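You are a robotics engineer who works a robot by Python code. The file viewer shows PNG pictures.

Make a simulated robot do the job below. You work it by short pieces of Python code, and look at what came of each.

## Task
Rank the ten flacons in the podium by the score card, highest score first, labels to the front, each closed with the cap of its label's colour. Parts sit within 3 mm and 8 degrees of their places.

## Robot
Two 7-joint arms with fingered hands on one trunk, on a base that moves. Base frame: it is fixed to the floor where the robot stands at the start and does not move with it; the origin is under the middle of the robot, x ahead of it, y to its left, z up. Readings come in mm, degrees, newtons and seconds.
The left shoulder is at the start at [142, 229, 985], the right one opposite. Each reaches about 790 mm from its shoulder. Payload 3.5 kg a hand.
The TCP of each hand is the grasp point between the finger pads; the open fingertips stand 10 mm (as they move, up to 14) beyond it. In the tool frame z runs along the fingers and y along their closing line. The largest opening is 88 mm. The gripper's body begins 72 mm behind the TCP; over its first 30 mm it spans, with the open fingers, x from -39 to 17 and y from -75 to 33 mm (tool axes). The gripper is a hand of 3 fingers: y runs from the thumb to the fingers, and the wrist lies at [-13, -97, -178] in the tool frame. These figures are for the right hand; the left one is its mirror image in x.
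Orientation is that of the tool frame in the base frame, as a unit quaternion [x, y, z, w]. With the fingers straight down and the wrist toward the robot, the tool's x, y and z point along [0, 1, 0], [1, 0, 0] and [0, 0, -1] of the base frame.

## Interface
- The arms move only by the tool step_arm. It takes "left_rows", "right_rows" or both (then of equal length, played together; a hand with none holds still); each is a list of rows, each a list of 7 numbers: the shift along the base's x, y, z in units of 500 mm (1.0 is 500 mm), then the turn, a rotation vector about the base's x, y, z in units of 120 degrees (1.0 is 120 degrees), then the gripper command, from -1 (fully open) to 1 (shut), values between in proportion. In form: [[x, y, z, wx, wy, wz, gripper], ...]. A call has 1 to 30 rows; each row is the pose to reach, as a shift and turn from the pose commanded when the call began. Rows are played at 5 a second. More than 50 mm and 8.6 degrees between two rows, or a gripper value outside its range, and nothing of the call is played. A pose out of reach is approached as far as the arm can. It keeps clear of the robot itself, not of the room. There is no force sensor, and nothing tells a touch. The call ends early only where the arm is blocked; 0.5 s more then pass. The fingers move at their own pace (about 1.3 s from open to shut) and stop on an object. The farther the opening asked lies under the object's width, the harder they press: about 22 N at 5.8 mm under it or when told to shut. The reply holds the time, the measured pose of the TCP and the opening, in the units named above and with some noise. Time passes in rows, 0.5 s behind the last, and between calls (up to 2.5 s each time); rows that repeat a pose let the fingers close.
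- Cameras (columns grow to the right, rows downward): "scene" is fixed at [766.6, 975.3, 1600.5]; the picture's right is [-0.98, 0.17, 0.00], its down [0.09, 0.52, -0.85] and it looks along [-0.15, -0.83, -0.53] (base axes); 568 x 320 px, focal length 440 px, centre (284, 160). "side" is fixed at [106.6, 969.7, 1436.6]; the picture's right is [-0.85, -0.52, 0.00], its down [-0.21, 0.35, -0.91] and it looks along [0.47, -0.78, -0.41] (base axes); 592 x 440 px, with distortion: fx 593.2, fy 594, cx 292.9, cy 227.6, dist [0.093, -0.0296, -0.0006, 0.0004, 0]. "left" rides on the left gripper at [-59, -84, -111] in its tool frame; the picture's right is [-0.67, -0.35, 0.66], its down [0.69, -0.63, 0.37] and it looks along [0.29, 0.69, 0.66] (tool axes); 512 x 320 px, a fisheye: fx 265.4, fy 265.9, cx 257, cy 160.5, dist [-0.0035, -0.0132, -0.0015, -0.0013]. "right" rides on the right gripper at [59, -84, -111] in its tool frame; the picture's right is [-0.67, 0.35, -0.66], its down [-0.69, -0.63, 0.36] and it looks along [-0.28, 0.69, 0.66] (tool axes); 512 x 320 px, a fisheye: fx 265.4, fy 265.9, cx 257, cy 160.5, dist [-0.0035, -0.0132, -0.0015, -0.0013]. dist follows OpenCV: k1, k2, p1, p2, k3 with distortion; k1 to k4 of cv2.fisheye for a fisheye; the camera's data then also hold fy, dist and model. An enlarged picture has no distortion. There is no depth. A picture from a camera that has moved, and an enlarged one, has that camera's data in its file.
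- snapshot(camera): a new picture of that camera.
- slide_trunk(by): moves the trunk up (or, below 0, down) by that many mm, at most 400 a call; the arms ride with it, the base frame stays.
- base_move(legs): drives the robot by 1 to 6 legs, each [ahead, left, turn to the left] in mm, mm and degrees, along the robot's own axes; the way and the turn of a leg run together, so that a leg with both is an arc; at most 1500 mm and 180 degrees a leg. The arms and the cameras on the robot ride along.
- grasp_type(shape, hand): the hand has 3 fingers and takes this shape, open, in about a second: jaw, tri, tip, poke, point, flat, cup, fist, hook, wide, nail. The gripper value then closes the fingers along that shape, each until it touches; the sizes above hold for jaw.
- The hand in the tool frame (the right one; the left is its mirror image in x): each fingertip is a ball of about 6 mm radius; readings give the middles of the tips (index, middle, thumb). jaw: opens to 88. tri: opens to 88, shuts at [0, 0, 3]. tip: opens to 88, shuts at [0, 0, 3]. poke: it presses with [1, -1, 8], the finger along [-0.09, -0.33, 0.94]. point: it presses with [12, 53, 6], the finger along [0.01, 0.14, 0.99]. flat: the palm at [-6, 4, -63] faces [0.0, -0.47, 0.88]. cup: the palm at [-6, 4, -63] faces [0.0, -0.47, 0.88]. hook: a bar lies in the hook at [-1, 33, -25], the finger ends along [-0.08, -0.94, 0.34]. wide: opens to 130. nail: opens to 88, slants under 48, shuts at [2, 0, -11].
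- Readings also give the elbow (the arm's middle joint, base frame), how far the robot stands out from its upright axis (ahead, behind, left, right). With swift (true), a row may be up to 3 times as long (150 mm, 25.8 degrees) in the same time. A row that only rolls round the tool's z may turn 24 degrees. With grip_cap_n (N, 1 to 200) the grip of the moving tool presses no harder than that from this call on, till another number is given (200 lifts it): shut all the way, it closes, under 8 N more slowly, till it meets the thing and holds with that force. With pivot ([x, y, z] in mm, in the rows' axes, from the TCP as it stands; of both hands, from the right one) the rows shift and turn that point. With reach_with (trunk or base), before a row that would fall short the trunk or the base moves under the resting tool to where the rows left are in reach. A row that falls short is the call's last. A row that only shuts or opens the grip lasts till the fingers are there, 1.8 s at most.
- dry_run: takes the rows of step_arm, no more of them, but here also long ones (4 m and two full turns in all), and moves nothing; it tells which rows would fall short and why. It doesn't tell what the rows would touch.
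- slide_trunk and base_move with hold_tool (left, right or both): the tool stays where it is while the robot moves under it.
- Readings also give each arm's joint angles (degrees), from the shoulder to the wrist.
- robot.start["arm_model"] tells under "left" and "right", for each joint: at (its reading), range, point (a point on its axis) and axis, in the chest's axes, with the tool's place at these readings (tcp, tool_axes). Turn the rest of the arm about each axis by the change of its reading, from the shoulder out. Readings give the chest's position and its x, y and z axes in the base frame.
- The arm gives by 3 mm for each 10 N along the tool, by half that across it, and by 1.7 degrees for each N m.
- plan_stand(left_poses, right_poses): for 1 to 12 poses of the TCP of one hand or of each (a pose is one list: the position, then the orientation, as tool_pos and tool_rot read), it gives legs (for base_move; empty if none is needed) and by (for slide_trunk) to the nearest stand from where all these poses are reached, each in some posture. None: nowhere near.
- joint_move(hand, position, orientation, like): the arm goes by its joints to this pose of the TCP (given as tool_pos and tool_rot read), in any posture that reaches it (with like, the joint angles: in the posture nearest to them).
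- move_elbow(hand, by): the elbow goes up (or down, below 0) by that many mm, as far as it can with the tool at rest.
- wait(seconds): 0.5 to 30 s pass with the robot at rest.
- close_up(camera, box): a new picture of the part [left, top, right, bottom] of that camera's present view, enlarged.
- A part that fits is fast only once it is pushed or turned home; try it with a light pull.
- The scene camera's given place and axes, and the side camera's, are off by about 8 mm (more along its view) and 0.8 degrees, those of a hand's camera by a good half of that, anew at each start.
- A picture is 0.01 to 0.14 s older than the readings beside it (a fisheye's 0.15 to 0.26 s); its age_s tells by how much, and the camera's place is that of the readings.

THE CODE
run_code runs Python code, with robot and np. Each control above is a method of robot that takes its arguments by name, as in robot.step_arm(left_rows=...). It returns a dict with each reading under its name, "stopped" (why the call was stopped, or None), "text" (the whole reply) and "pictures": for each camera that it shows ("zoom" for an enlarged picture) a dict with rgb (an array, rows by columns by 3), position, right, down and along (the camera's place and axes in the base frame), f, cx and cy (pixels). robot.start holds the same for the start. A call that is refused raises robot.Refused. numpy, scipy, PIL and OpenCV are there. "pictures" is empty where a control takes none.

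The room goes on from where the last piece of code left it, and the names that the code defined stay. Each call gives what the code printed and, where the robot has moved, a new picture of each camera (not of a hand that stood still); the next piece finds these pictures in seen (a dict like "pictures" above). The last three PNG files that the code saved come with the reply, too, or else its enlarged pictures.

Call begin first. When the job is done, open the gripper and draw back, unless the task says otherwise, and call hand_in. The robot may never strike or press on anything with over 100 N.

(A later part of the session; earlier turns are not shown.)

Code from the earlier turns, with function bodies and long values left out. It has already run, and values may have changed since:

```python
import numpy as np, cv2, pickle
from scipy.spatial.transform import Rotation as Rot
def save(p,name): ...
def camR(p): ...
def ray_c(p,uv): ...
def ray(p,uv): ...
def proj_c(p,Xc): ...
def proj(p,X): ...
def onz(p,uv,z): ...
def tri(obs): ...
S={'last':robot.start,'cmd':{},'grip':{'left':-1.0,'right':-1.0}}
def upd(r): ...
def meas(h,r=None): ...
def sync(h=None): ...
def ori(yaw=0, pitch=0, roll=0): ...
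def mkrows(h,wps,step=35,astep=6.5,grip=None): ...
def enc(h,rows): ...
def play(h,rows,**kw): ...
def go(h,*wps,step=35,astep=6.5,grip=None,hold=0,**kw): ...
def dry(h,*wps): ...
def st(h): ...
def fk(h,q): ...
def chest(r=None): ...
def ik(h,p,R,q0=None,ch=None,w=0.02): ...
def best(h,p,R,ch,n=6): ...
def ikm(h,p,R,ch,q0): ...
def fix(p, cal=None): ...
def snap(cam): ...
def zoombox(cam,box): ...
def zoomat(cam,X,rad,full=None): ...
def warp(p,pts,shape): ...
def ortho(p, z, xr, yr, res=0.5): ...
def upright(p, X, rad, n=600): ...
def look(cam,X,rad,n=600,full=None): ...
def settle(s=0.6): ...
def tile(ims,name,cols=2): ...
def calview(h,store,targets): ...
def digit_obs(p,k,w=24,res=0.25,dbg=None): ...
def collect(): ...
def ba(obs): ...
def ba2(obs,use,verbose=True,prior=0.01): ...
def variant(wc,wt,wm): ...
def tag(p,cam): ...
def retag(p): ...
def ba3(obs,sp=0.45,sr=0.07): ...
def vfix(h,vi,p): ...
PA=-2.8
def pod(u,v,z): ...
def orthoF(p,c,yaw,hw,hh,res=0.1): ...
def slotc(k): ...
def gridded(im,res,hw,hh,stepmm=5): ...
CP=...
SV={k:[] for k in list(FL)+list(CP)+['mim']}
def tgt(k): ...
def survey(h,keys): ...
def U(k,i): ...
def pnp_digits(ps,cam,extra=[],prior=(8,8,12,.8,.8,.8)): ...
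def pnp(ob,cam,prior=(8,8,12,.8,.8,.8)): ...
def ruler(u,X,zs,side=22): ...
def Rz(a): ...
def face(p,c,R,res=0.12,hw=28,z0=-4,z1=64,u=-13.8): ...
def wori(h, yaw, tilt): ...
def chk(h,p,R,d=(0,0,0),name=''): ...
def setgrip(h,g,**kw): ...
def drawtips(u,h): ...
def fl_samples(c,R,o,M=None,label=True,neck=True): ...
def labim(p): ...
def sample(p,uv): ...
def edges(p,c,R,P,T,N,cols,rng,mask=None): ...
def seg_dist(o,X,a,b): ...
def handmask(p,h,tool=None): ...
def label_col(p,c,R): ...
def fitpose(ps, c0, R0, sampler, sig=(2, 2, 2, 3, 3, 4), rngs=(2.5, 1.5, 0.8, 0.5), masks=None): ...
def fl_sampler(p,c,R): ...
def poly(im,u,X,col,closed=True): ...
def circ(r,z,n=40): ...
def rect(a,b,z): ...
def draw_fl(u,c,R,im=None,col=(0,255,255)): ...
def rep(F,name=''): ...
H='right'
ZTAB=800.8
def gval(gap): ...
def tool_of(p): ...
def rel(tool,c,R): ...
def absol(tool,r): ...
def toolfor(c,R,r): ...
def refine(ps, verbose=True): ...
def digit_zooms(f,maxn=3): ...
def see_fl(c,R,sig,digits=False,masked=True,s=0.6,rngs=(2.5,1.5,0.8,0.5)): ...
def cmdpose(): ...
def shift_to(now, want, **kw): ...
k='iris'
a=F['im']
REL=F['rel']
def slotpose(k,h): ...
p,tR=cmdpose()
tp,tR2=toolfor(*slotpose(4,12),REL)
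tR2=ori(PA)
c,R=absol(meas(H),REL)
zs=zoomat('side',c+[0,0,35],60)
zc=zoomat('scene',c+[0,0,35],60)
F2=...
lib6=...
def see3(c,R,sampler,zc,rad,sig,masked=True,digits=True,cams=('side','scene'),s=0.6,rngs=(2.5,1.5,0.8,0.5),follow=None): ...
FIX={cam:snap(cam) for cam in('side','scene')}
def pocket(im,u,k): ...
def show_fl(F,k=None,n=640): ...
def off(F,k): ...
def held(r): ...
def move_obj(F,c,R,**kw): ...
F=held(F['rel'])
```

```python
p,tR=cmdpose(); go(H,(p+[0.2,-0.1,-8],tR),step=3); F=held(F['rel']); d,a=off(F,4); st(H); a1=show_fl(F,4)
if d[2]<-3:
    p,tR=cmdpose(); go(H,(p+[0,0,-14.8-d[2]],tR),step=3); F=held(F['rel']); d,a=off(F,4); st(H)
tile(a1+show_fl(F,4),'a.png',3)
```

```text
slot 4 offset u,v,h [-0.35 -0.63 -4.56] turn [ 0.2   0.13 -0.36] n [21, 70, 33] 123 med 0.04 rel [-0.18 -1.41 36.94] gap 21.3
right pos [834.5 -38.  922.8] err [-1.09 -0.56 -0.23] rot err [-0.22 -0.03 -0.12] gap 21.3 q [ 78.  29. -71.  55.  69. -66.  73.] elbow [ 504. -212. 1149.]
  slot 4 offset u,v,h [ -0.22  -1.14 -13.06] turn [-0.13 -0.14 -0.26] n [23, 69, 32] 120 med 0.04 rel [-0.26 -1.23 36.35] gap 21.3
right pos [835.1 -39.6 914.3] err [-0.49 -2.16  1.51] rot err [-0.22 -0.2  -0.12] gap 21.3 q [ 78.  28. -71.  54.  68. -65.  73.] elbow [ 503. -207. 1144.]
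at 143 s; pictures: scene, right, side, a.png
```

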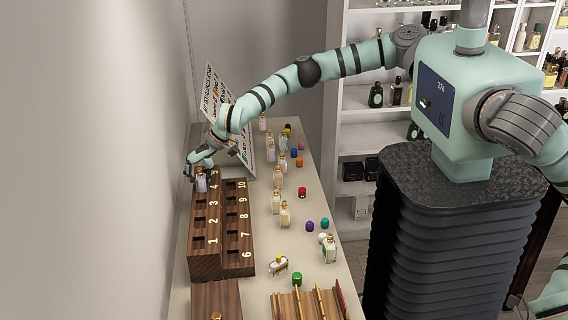

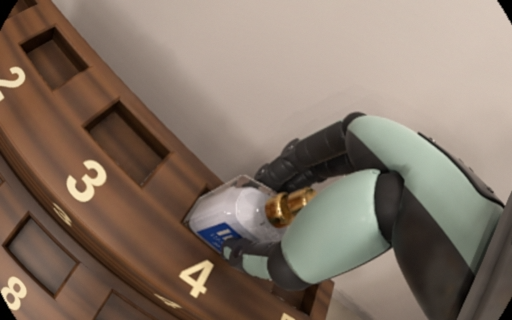

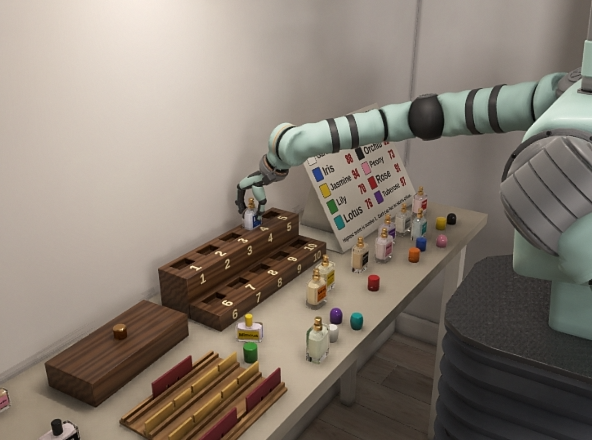

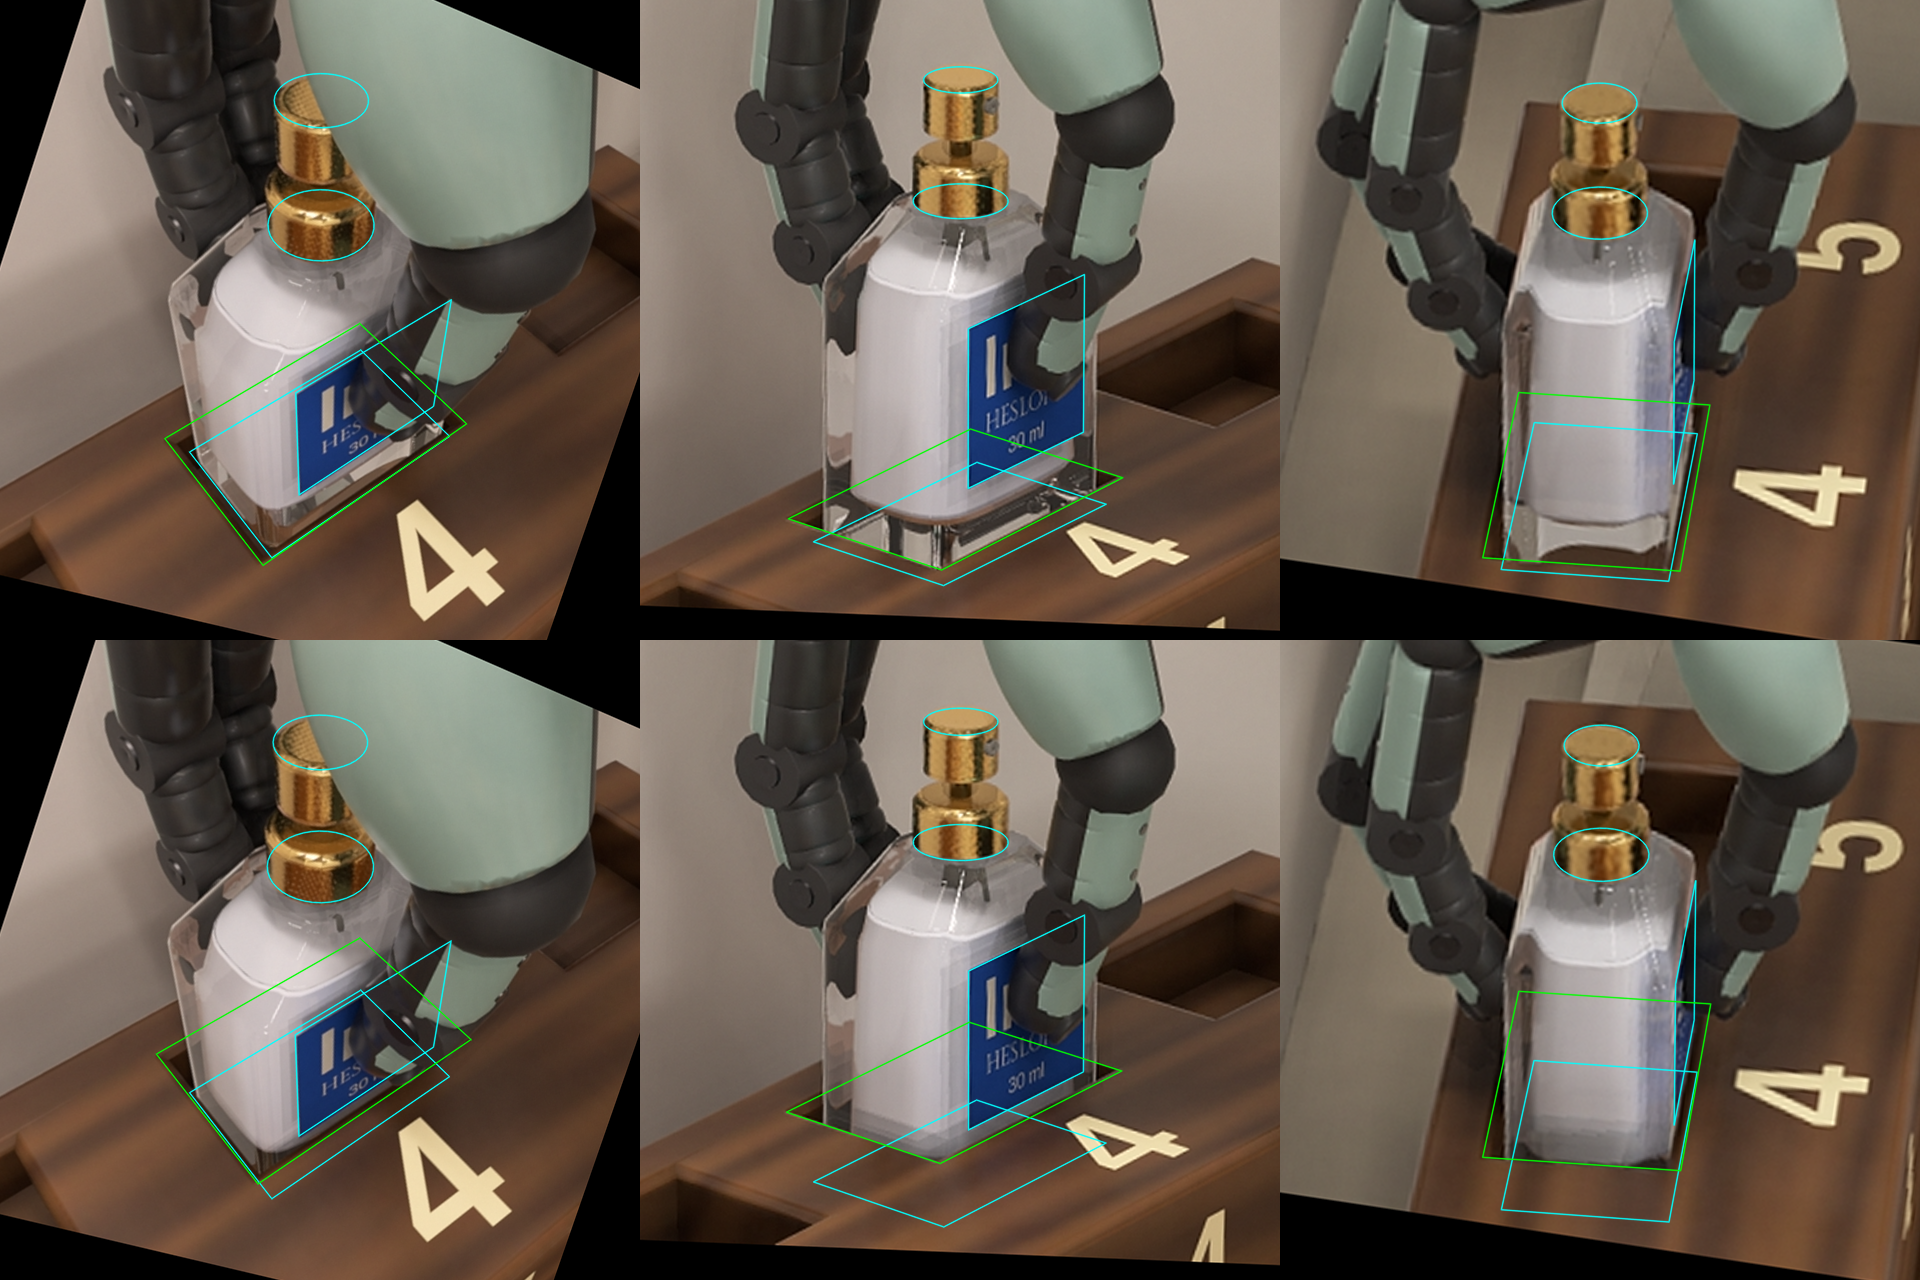

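```python
setgrip(H,gval(42)); p,tR=cmdpose(); go(H,(p+[0,0,25],tR,8),(p+[0,0,75],tR,20))
F=see3(F['c'],F['R'],fl_sampler,40,46,(1.5,1.5,1.5,2,2,2)); off(F,4); PL={4:(F['c'],F['R'])}
lib7 = r'''
from scipy.spatial import ConvexHull
CR,CH=12.4,27.3
def profile(kind,CR_=None,CH_=None,e=None):
    r=CR_ or CR; h=CH_ or CH
    if kind=='cyl': return np.array([[r-0.3,0],[r,0.4],[r,h-0.6],[r-0.6,h]])
    if kind=='groove': return np.array([[r-0.3,0],[r,0.4],[r,h-1.5],[r-1.3,h]])
    if kind=='barrel':
        z=np.linspace(0,h,9); e=e or CE['barrel']; return np.c_[r-e*(2*z/h-1)**2,z]
    if kind=='dome':
        e=e or CE['dome']; t=np.linspace(0,np.pi/2*0.98,8); return np.r_[[[r-0.3,0],[r,0.4]],np.c_[r*np.cos(t),h-e+e*np.sin(t)]]
CE={'barrel':2.7,'dome':11.0}
KIND={'red':'groove','orange':'groove','blue':'cyl','green':'cyl','yellow':'cyl','teal':'barrel','white':'barrel','purple':'dome','pink':'dome','black':'dome'}
def rings(pr): return np.concatenate([circ(r,z,72) for r,z in pr])
def hull_idx(p,c,R,pr,n=56):
    Q=rings(pr); o=np.array(p['position']); X=R.apply(Q)+c-o; a=X.mean(0); a/=np.linalg.norm(a)
    e1=np.cross(a,[0.1,0.2,1]); e1/=np.linalg.norm(e1); e2=np.cross(a,e1); uv=np.c_[X@e1,X@e2]/(X@a)[:,None]
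    v=ConvexHull(uv).vertices; v=np.r_[v,v[0]]; L=np.r_[0,np.cumsum(np.linalg.norm(np.diff(uv[v],axis=0),axis=1))]
    s=(np.arange(n)+0.5)/n*L[-1]; j=np.searchsorted(L,s)-1; w=(s-L[j])/(L[j+1]-L[j]); return v[j],v[j+1],w
def cap_sampler_for(name):
    def smp(p,c,R):
        pr=profile(KIND[name]); Q=rings(pr); i,j,w=hull_idx(p,c,R,pr); P=Q[i]*(1-w[:,None])+Q[j]*w[:,None]
        T=Q[j]-Q[i]; T/=np.linalg.norm(T,axis=1,keepdims=True); N=P-[0,0,CH/2]; N/=np.linalg.norm(N,axis=1,keepdims=True)
        return P,T,N,[None]*len(P),np.ones(len(P))
    return smp
def draw_cap(u,c,R,name,im=None,col=(0,255,255)):
    im=np.ascontiguousarray(u['rgb'].copy()) if im is None else im; pr=profile(KIND[name]); Q=rings(pr); i,j,w=hull_idx(u,c,R,pr,120)
    P=Q[i]*(1-w[:,None])+Q[j]*w[:,None]
    for a in proj(u,R.apply(P)+c): cv2.circle(im,(int(round(a[0])),int(round(a[1]))),1,col,-1)
    return im
'''
open('lib7.py','w').write(lib7); exec(lib7)
CP.update({'teal':[508.9,85.9],'white':[530,145.5],'red':[542.1,-62.2],'orange':[516.9,-230.8],'blue':[523.4,-293.7],'purple':[551,87],'pink':[487.5,-338.5],'yellow':[522,-434],'black':[510,-481],'green':[623,269]})
CV={}
for k in CP:
    X=np.r_[CP[k][:2],814]; CV[k]=[fix(z) for z in SV[k]]*(k!='green')+[zoomat(cam,X,32,FIX[cam]) for cam in ('side','scene')]
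ims=[]; CF={}
for k in CP:
    CF[k]=Fk=fitpose(CV[k],np.r_[CP[k][:2],ZTAB],Rz(0),cap_sampler_for(k),sig=(3,3,0.3,.01,.01,.01),rngs=(4,2.5,1.5,1)); rep(Fk,k)
    ims+=[draw_cap(upright(z,Fk['c']+[0,0,14],24,330),Fk['c'],Fk['R'],k) for z in [CV[k][0]]+CV[k][-2:]]
tile(ims,'a.png',6)
```

```text
slot 4 offset u,v,h [ -0.41  -0.89 -12.86] turn [-0.05 -0.04 -0.05] n [90, 89, 34] 212 med 0.04 rel [ -1.75  -2.54 108.45] gap 41.7
red c [541.99 -63.3  800.8 ] yaw/tilt [-0.  0. -0.] x [-0.11 -1.1   0.   -0.    0.   -0.  ] n 206 124 med 0.19
green c [623.36 270.91 800.68] yaw/tilt [ 0.  0. -0.] x [ 0.36  1.91 -0.12 -0.    0.    0.  ] n 97 73 med 0.14
purple c [551.86  87.43 800.39] yaw/tilt [-0.  0. -0.] x [ 0.86  0.43 -0.41 -0.    0.   -0.  ] n 218 99 med 0.26
teal c [508.72  85.86 800.14] yaw/tilt [-0. -0.  0.] x [-0.18 -0.04 -0.66  0.   -0.   -0.  ] n 205 145 med 0.17
white c [530.18 145.67 800.44] yaw/tilt [ 0. -0. -0.] x [ 0.18  0.17 -0.36 -0.   -0.    0.  ] n 174 90 med 0.24
orange c [ 517.04 -230.88  800.79] yaw/tilt [ 0. -0. -0.] x [ 0.14 -0.08 -0.01 -0.   -0.    0.  ] n 219 156 med 0.14
blue c [ 523.67 -293.49  800.42] yaw/tilt [ 0.  0. -0.] x [ 0.27  0.21 -0.38 -0.    0.    0.  ] n 200 117 med 0.17
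pink c [ 488.48 -339.03  800.49] yaw/tilt [-0.  0. -0.] x [ 0.98 -0.53 -0.31 -0.    0.   -0.  ] n 252 129 med 0.24
yellow c [ 524.   -436.75  800.54] yaw/tilt [ 0.  0. -0.] x [ 2.   -2.75 -0.26 -0.    0.    0.  ] n 206 137 med 0.14
black c [ 511.92 -483.55  800.43] yaw/tilt [-0.  0. -0.] x [ 1.92 -2.55 -0.37 -0.    0.   -0.  ] n 152 67 med 0.27
at 147 s; pictures: scene, right, side, a.png
```

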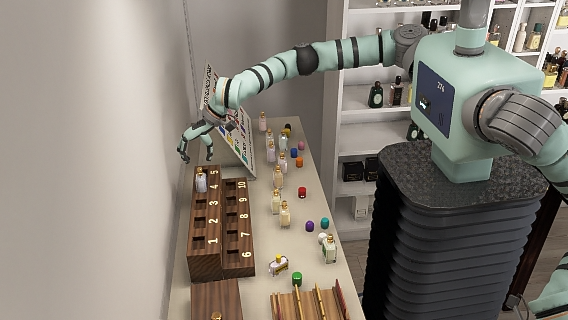

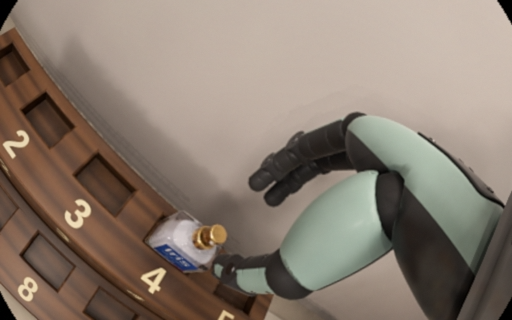

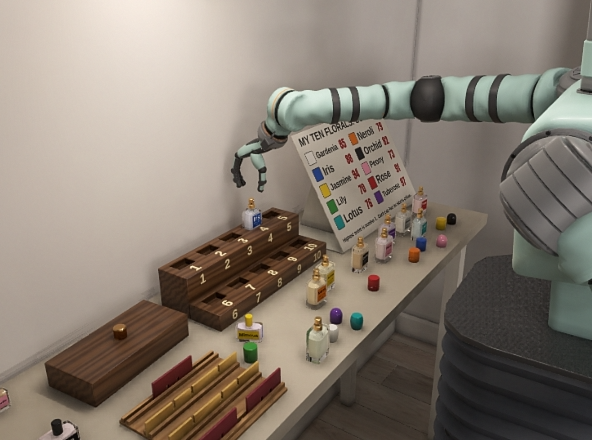

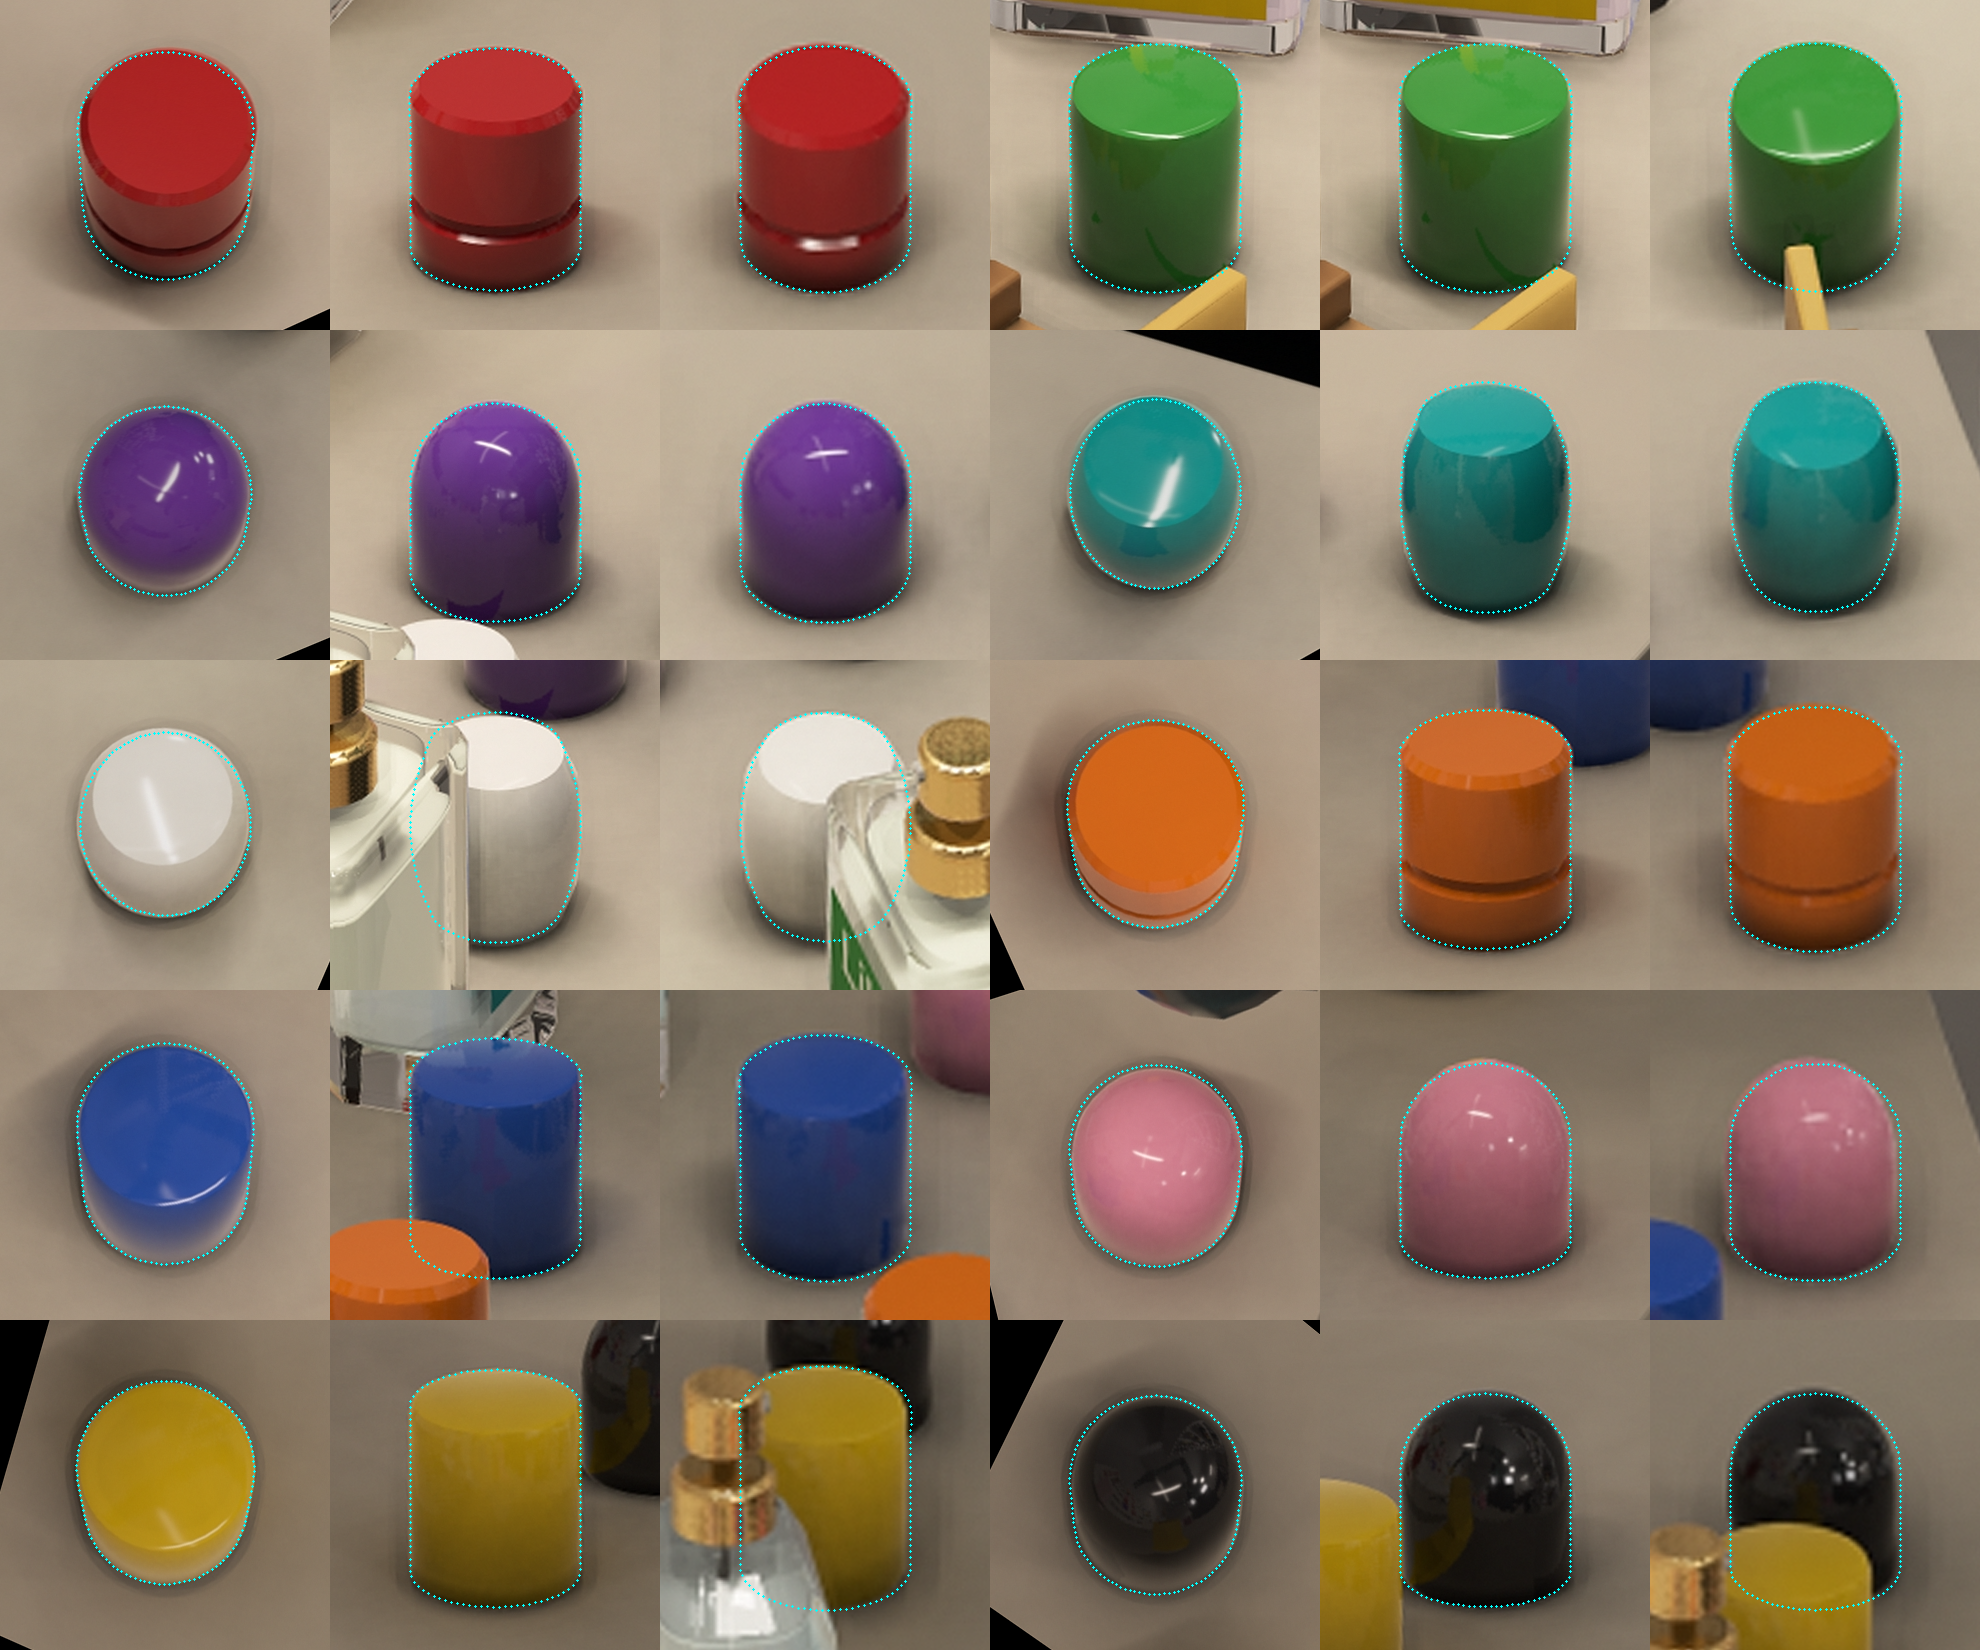

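```python
for k in CP: CP[k]=list(CF[k]['c'][:2])
CH=27.5
def show_cap(F,name,n=500,rad=30,fl=None,dz=10):
    out=[]
    for z in F['zs']:
        u=upright(z,F['c']+[0,0,dz],rad,n); im=draw_cap(u,F['c'],F['R'],name)
        if fl is not None: im=draw_fl(u,fl[0],fl[1],im,(0,255,0))
        out.append(im)
    return out
def travel(p,R,zsafe=1010,grip=None,step=35):
    p0,R0=cmdpose(); z=max(zsafe,p0[2],p[2]); w=[]
    if p0[2]<z-1: w.append((np.r_[p0[:2],z],R0,25))
    # keep in front of the card: cross at x<=640 when going to or from the right part of the table
    if (p0[0]>660 and p[1]<-130): w.append((np.array([640,min(p0[1],-60),z]),R0 if abs((R*R0.inv()).magnitude())<0.3 else None))
    if (p[0]>660 and p0[1]<-130): w.append((np.array([640,min(p[1],-60),z]),R))
    w.append((np.r_[p[:2],z],R)); 
    if p[2]<z-1: w.append((np.array(p,float),R,20))
    t=dry(H,*w)
    if 'every row is in reach' not in t: print(t); raise RuntimeError('not in reach')
    return go(H,*w,grip=grip,step=step)
def hover_cap(name,yaw=0,gap=42,h=60,zsafe=1000):
    c=np.r_[CP[name][:2],ZTAB]; tR=ori(yaw)
    travel(c+[0,0,h]+tR.apply([1.5,0,0]),tR,zsafe,grip=gval(gap))
    F=see3(c,Rz(0),cap_sampler_for(name),14,30,(2,2,0.3,.05,.05,.01),digits=False,cams=()); print(name,'hover rel',F['rel'][0],'c',F['c'],F['per'],F['inl']); return F
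def grip_cap(F,name,N=15):
    tR=cmdpose()[1]; want=F['c']+[0,0,16.3]+tR.apply([1.5,0,0]); p=cmdpose()[0]; d=want-F['tool'][0]
    go(H,(p+np.r_[d[:2],-5],tR,8),(p+d,tR,10))
    F=see3(F['c'],Rz(0),cap_sampler_for(name),14,30,(1.5,1.5,0.5,.05,.05,.01),digits=False,cams=()); print(' low rel',F['rel'][0],F['per'],F['inl']); a=show_cap(F,name)
    e=F['rel'][0]-[-1.5,0,16.3]
    if np.abs(e).max()>4: raise RuntimeError('cap off')
    if np.abs(e).max()>1.0: p=cmdpose()[0]; go(H,(p+0.8*tR.apply(e),tR))
    setgrip(H,gval(30)); setgrip(H,1.0,grip_cap_n=N)
    F=see3(F['c'],Rz(0),cap_sampler_for(name),14,30,(1.5,1.5,0.7,2,2,.01),digits=False,cams=()); print(' held rel',F['rel'][0],'tilt',np.degrees(F['R'].as_rotvec()),F['per'],F['inl'],'gap',S['last'][H+'_finger_gap'],S['last'][H+'_fingertips'])
    F['ims']=a+show_cap(F,name); return F
F=hover_cap('blue'); st(H); tile(show_cap(F,'blue'),'a.png')
```

```text
blue hover rel [-0.88 -0.24 58.5 ] c [ 522.74 -292.47  800.57] [47] 44
right pos [ 522.2 -291.1  859.4] err [-1.47  0.89 -1.4 ] rot err [0.16 0.16 0.32] gap 41.7 q [ 42.  96. -78. 130.  29. -45. 100.] elbow [ 272. -464. 1224.]
at 153 s; pictures: scene, right, side, a.png
```

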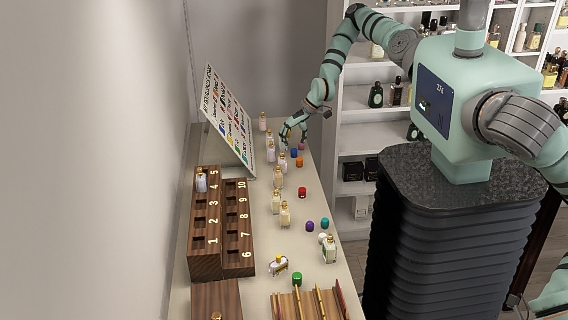

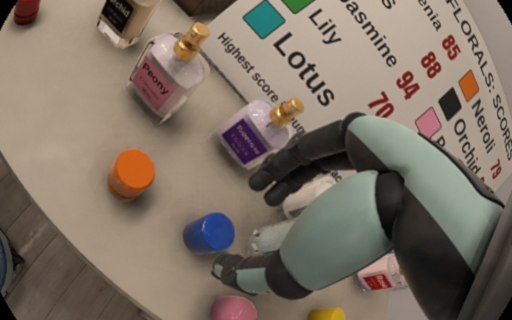

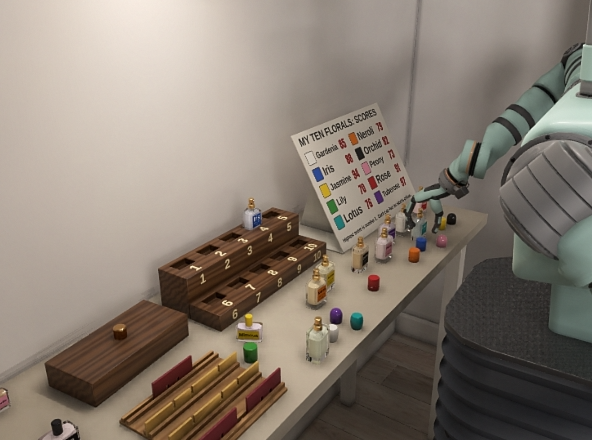

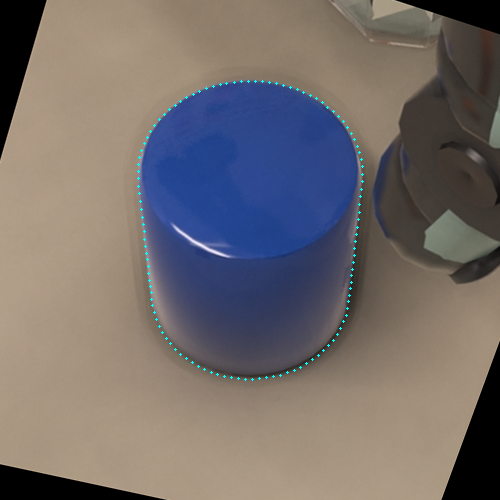

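```python
CR=12.3
F=grip_cap(F,'blue'); a=F['ims']; REL=F['rel']
def capoff(F,k):
    c,R=PL[k]; d=R.inv().apply(F['c']-c); ax=R.inv().apply(F['R'].apply([0,0,1])); t=np.degrees([-ax[1],ax[0]])
    print('  cap over',k,'u,v,h',d,'tilt',t,'n',F['per'],F['inl'],'med',round(F['med'],2),'rel',F['rel'][0],'gap',S['last'][H+'_finger_gap']); return d,t
def heldcap(r,name,**kw): return see3(None,None,cap_sampler_for(name),12,34,(1.2,1.2,1.2,2.5,2.5,.01),follow=r,**kw)
def cap_target(F,k,h,Rnow=None):
    # cap pose over flacon k, its axis along the flacon's, spin kept
    c,R=PL[k]; Rn=F['R'] if Rnow is None else Rnow; a=Rn.apply([0,0,1]); b=np.array([0,0,1.]); v=np.cross(a,b)
    return c+R.apply([0,0,h]),Rot.from_rotvec(v/max(np.linalg.norm(v),1e-9)*np.arcsin(np.linalg.norm(v)))*Rn
p,tR=cmdpose(); go(H,(p+[0,0,16],tR,6))
tR=ori(PA); tp=PL[4][0]+[0,0,88]-tR.apply(REL[0])
travel(tp,tR,1020)
F=heldcap(REL,'blue'); capoff(F,4); st(H)
tile(a,'a.png'); tile(show_cap(F,'blue',640,40,PL[4],0),'b.png',3)
```

```text
low rel [-1.02 -1.72 17.16] [42] 42
 held rel [-1.73 -0.68 15.66] tilt [0.03 0.08 0.  ] [30] 30 gap 19.9 [[5.8, 14.9, 2.4], [-10.1, 15.0, 2.4], [1.8, -14.8, 1.8]]
  cap over 4 u,v,h [ 1.3   0.04 86.71] tilt [ 1.09 -0.35] n [31, 30, 34] 93 med 0.07 rel [-3.17 -0.34 16.35] gap 18.8
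right pos [835.8 -35.1 980.5] err [ 0.14  1.39 -1.18] rot err [-0.17 -0.16 -0.12] gap 18.8 q [ 82.  31. -66.  59.  74. -76.  74.] elbow [ 509. -220. 1168.]
at 166 s; pictures: scene, right, side, a.png, b.png
```

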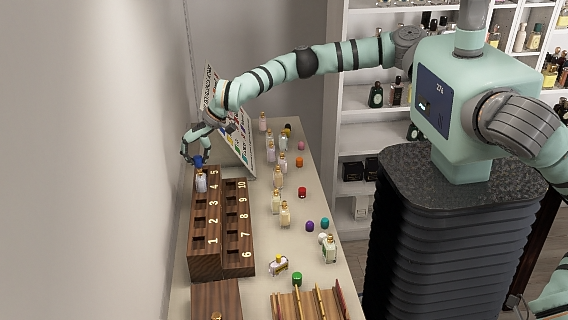

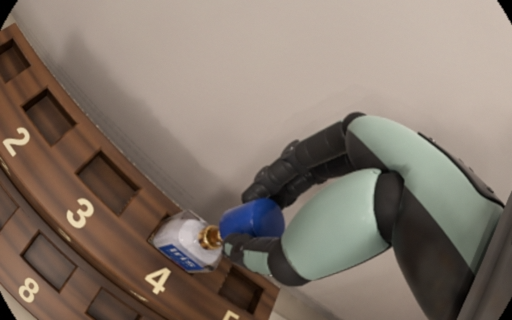

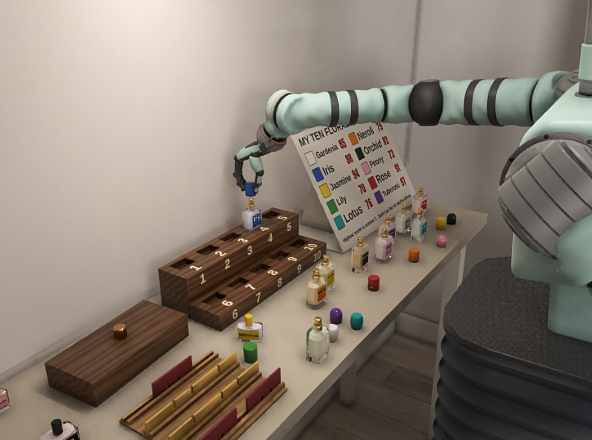

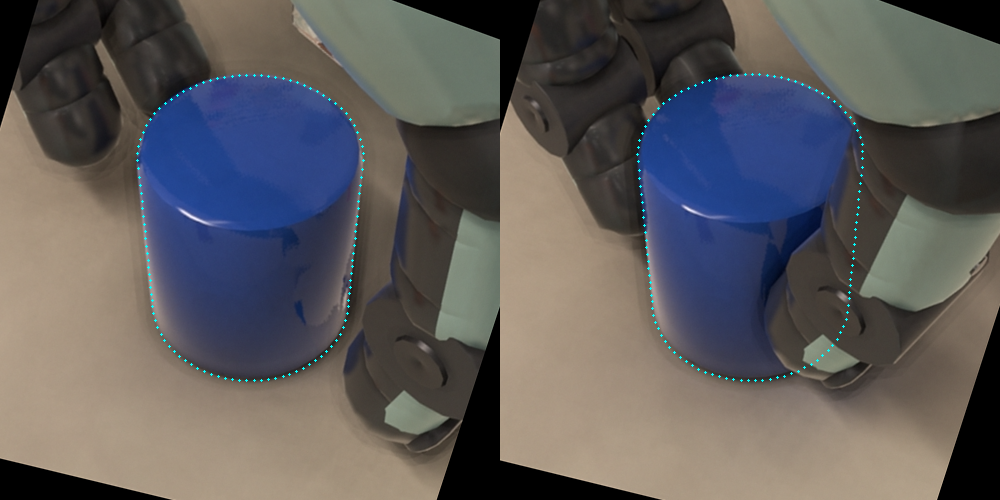

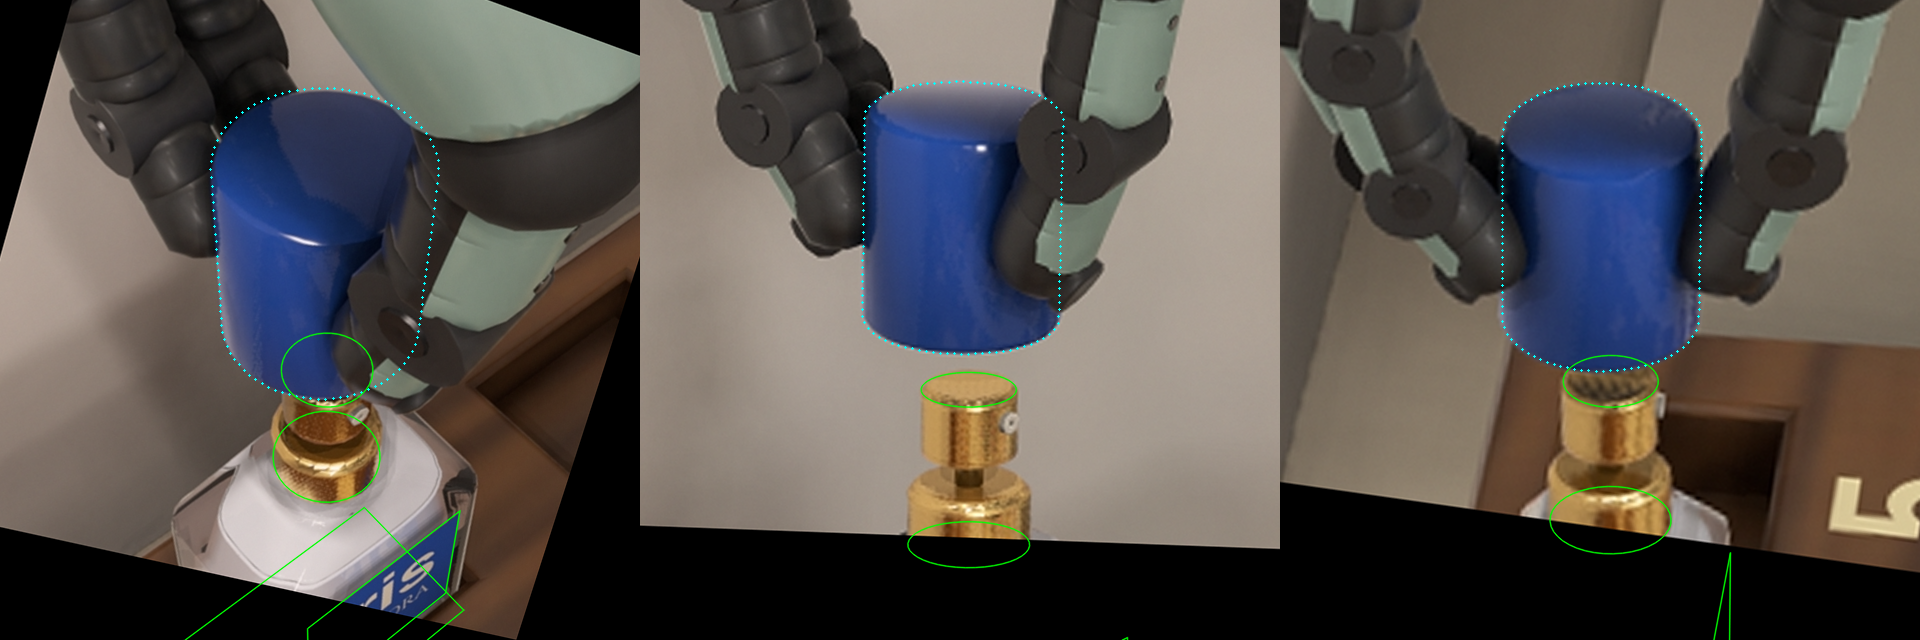

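```python
move_obj(F,*cap_target(F,4,81.5),step=3); F=heldcap(F['rel'],'blue'); d,t=capoff(F,4)
if np.hypot(*d[:2])>0.8: move_obj(F,*cap_target(F,4,80.5),step=3); F=heldcap(F['rel'],'blue'); d,t=capoff(F,4)
a=show_cap(F,'blue',640,40,PL[4],0)
if np.hypot(*d[:2])<1.3:
    p,tR=cmdpose(); go(H,(p+[-0.5*d[0],-0.5*d[1],68-d[2]],tR),step=3); F=heldcap(F['rel'],'blue'); d,t=capoff(F,4); st(H)
tile(a+show_cap(F,'blue',640,40,PL[4],0),'b.png',3)
```

```text
cap over 4 u,v,h [ 0.36 -1.58 81.08] tilt [-0.31 -0.6 ] n [31, 31, 34] 95 med 0.06 rel [-3.42 -0.13 16.6 ] gap 19.1
  cap over 4 u,v,h [-0.02 -0.19 80.82] tilt [0.28 0.21] n [31, 28, 34] 91 med 0.06 rel [-3.42 -0.13 16.54] gap 19.1
  cap over 4 u,v,h [ 0.15  0.17 68.24] tilt [ 0.11 -0.05] n [31, 31, 34] 94 med 0.06 rel [-3.47 -0.17 16.41] gap 19.1
right pos [835.6 -34.6 962.3] err [ 1.2   0.   -0.73] rot err [ 0.24  0.01 -0.21] gap 19.1 q [ 81.  30. -66.  57.  73. -75.  73.] elbow [ 511. -210. 1163.]
at 170 s; pictures: scene, right, side, b.png
```

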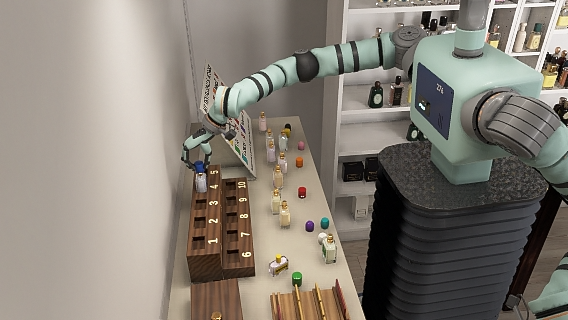

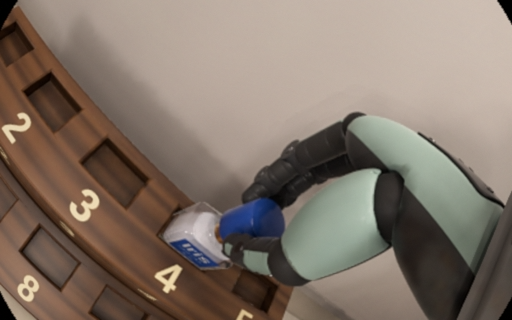

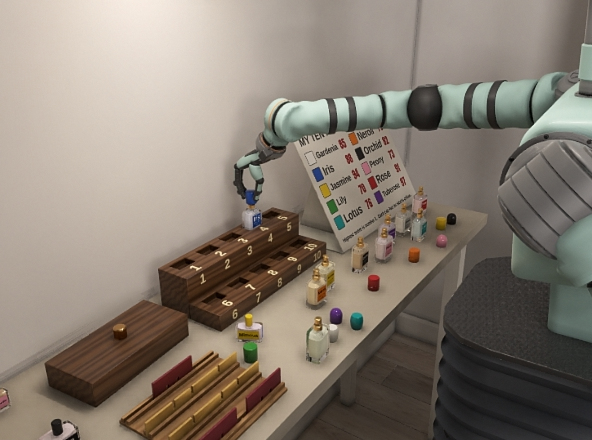

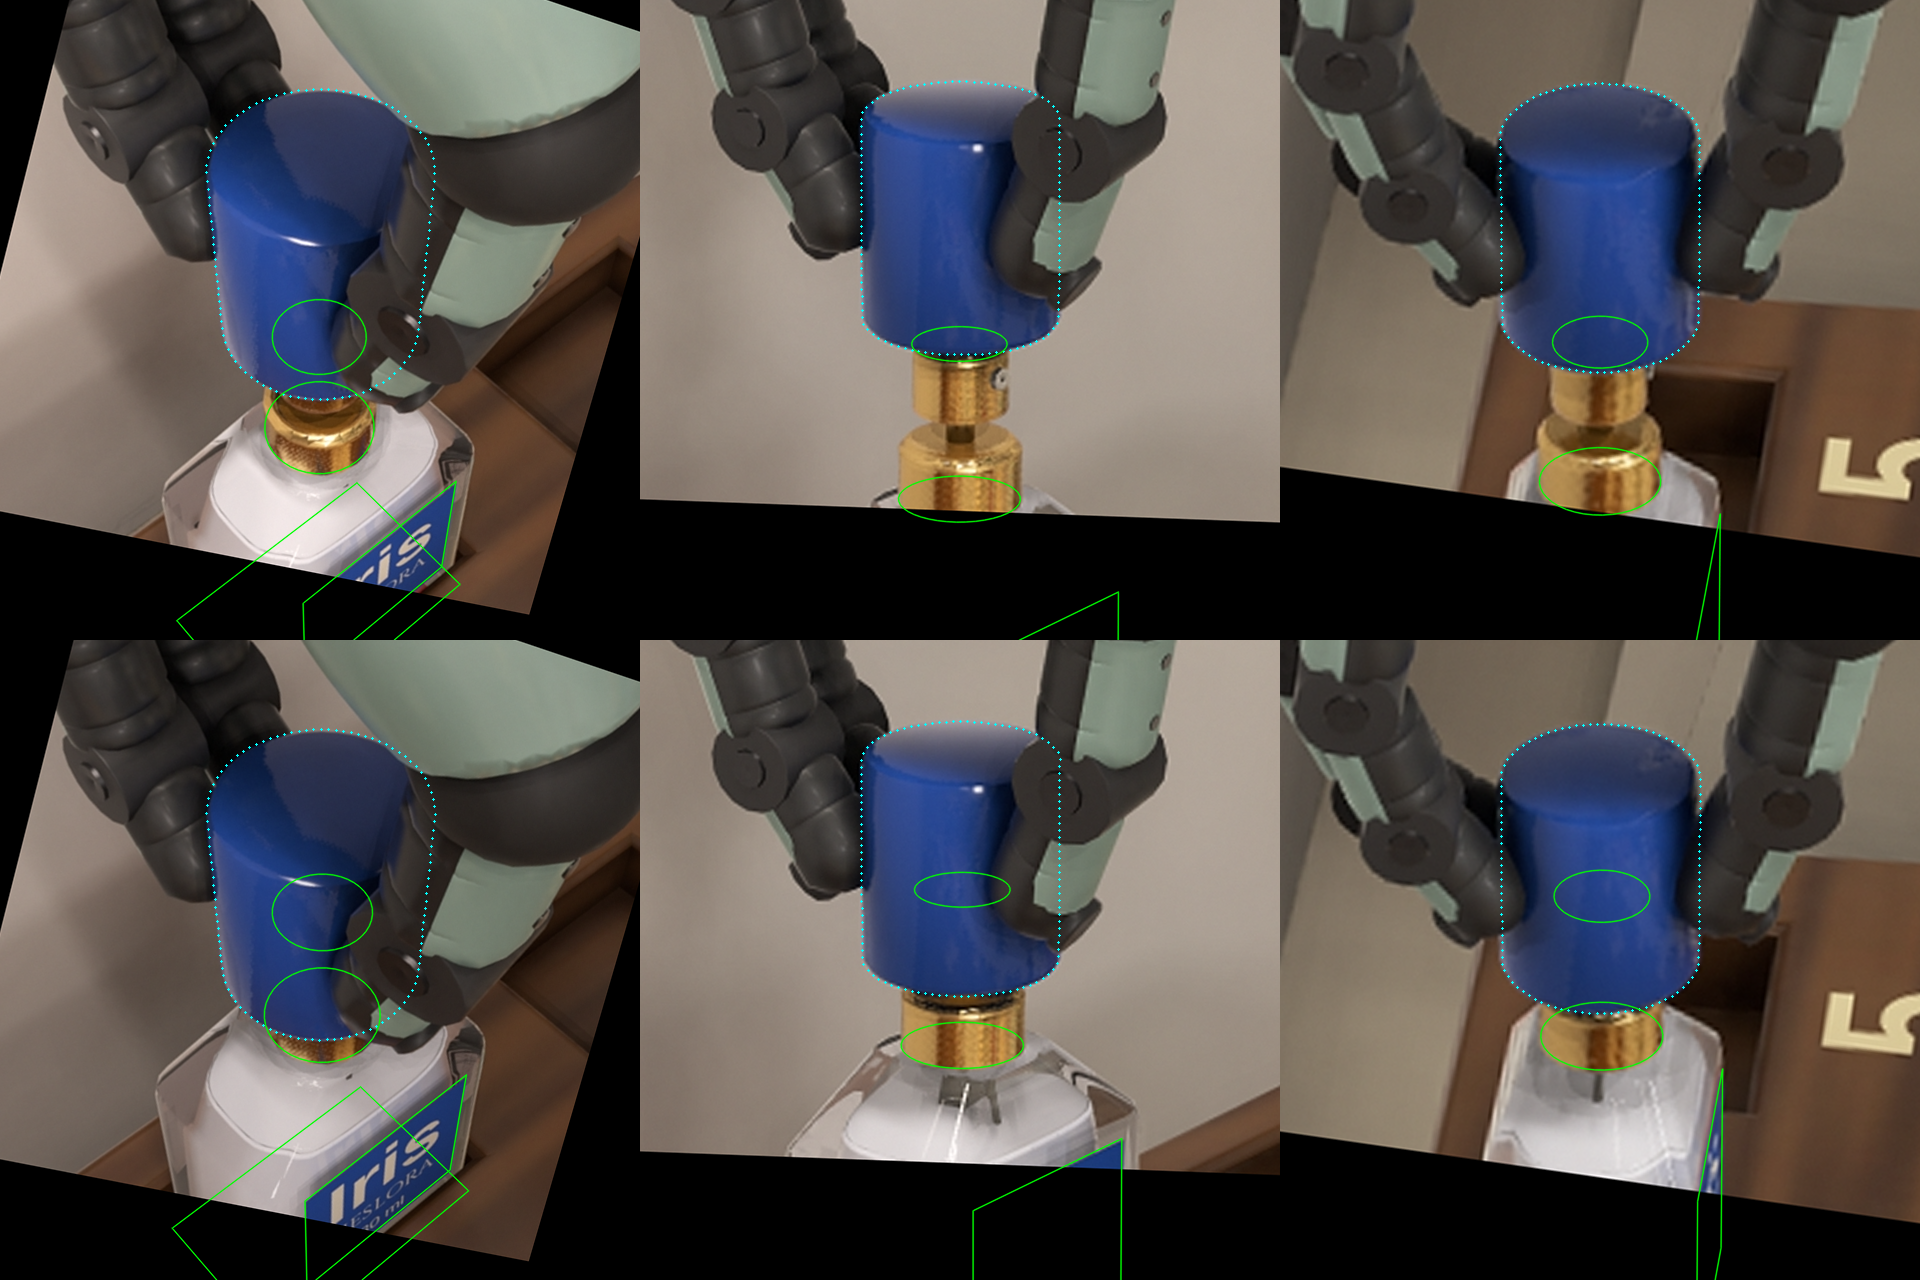

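```python
h0=d[2]; z0=cmdpose()[0][2]
for dz in (5,3,2,2,2,2):
    p,tR=cmdpose(); go(H,(p+[0,0,-dz],tR),step=2); F=heldcap(F['rel'],'blue'); hc=h0+cmdpose()[0][2]-z0; print('cmd h',round(hc,1),end=''); d,t=capoff(F,4)
    if d[2]-hc>5 or np.abs(t).max()>4: break
st(H); tile(show_cap(F,'blue',640,40,PL[4],0),'b.png',3)
```

```text
cmd h 63.2  cap over 4 u,v,h [ 0.41 -0.4  63.73] tilt [0.37 1.01] n [31, 29, 32] 91 med 0.06 rel [-3.53  0.21 16.5 ] gap 18.8
cmd h 60.2  cap over 4 u,v,h [ 0.48  0.33 61.02] tilt [-0.52  0.82] n [31, 30, 30] 90 med 0.05 rel [-3.34  0.29 16.37] gap 19.3
cmd h 58.2  cap over 4 u,v,h [ 0.38  0.08 58.98] tilt [-0.55  0.83] n [31, 29, 30] 89 med 0.06 rel [-3.38  0.29 16.36] gap 19.3
cmd h 56.2  cap over 4 u,v,h [ 0.38  0.03 57.03] tilt [-0.4   0.23] n [30, 31, 31] 91 med 0.07 rel [-3.29  0.32 16.2 ] gap 19.3
cmd h 54.2  cap over 4 u,v,h [ 0.21 -0.1  57.26] tilt [-0.34 -0.3 ] n [28, 30, 33] 90 med 0.07 rel [-3.57  0.26 15.58] gap 19.3
cmd h 52.2  cap over 4 u,v,h [ 0.22 -0.11 57.2 ] tilt [-0.25 -0.25] n [28, 28, 34] 88 med 0.05 rel [-3.7   0.43 15.29] gap 19.3
right pos [834.4 -35.5 951.2] err [-0.   -0.9   4.17] rot err [ 0.23 -0.16 -0.29] gap 19.3 q [ 80.  29. -67.  56.  72. -73.  73.] elbow [ 508. -215. 1152.]
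at 177 s; pictures: scene, right, side, b.png
```

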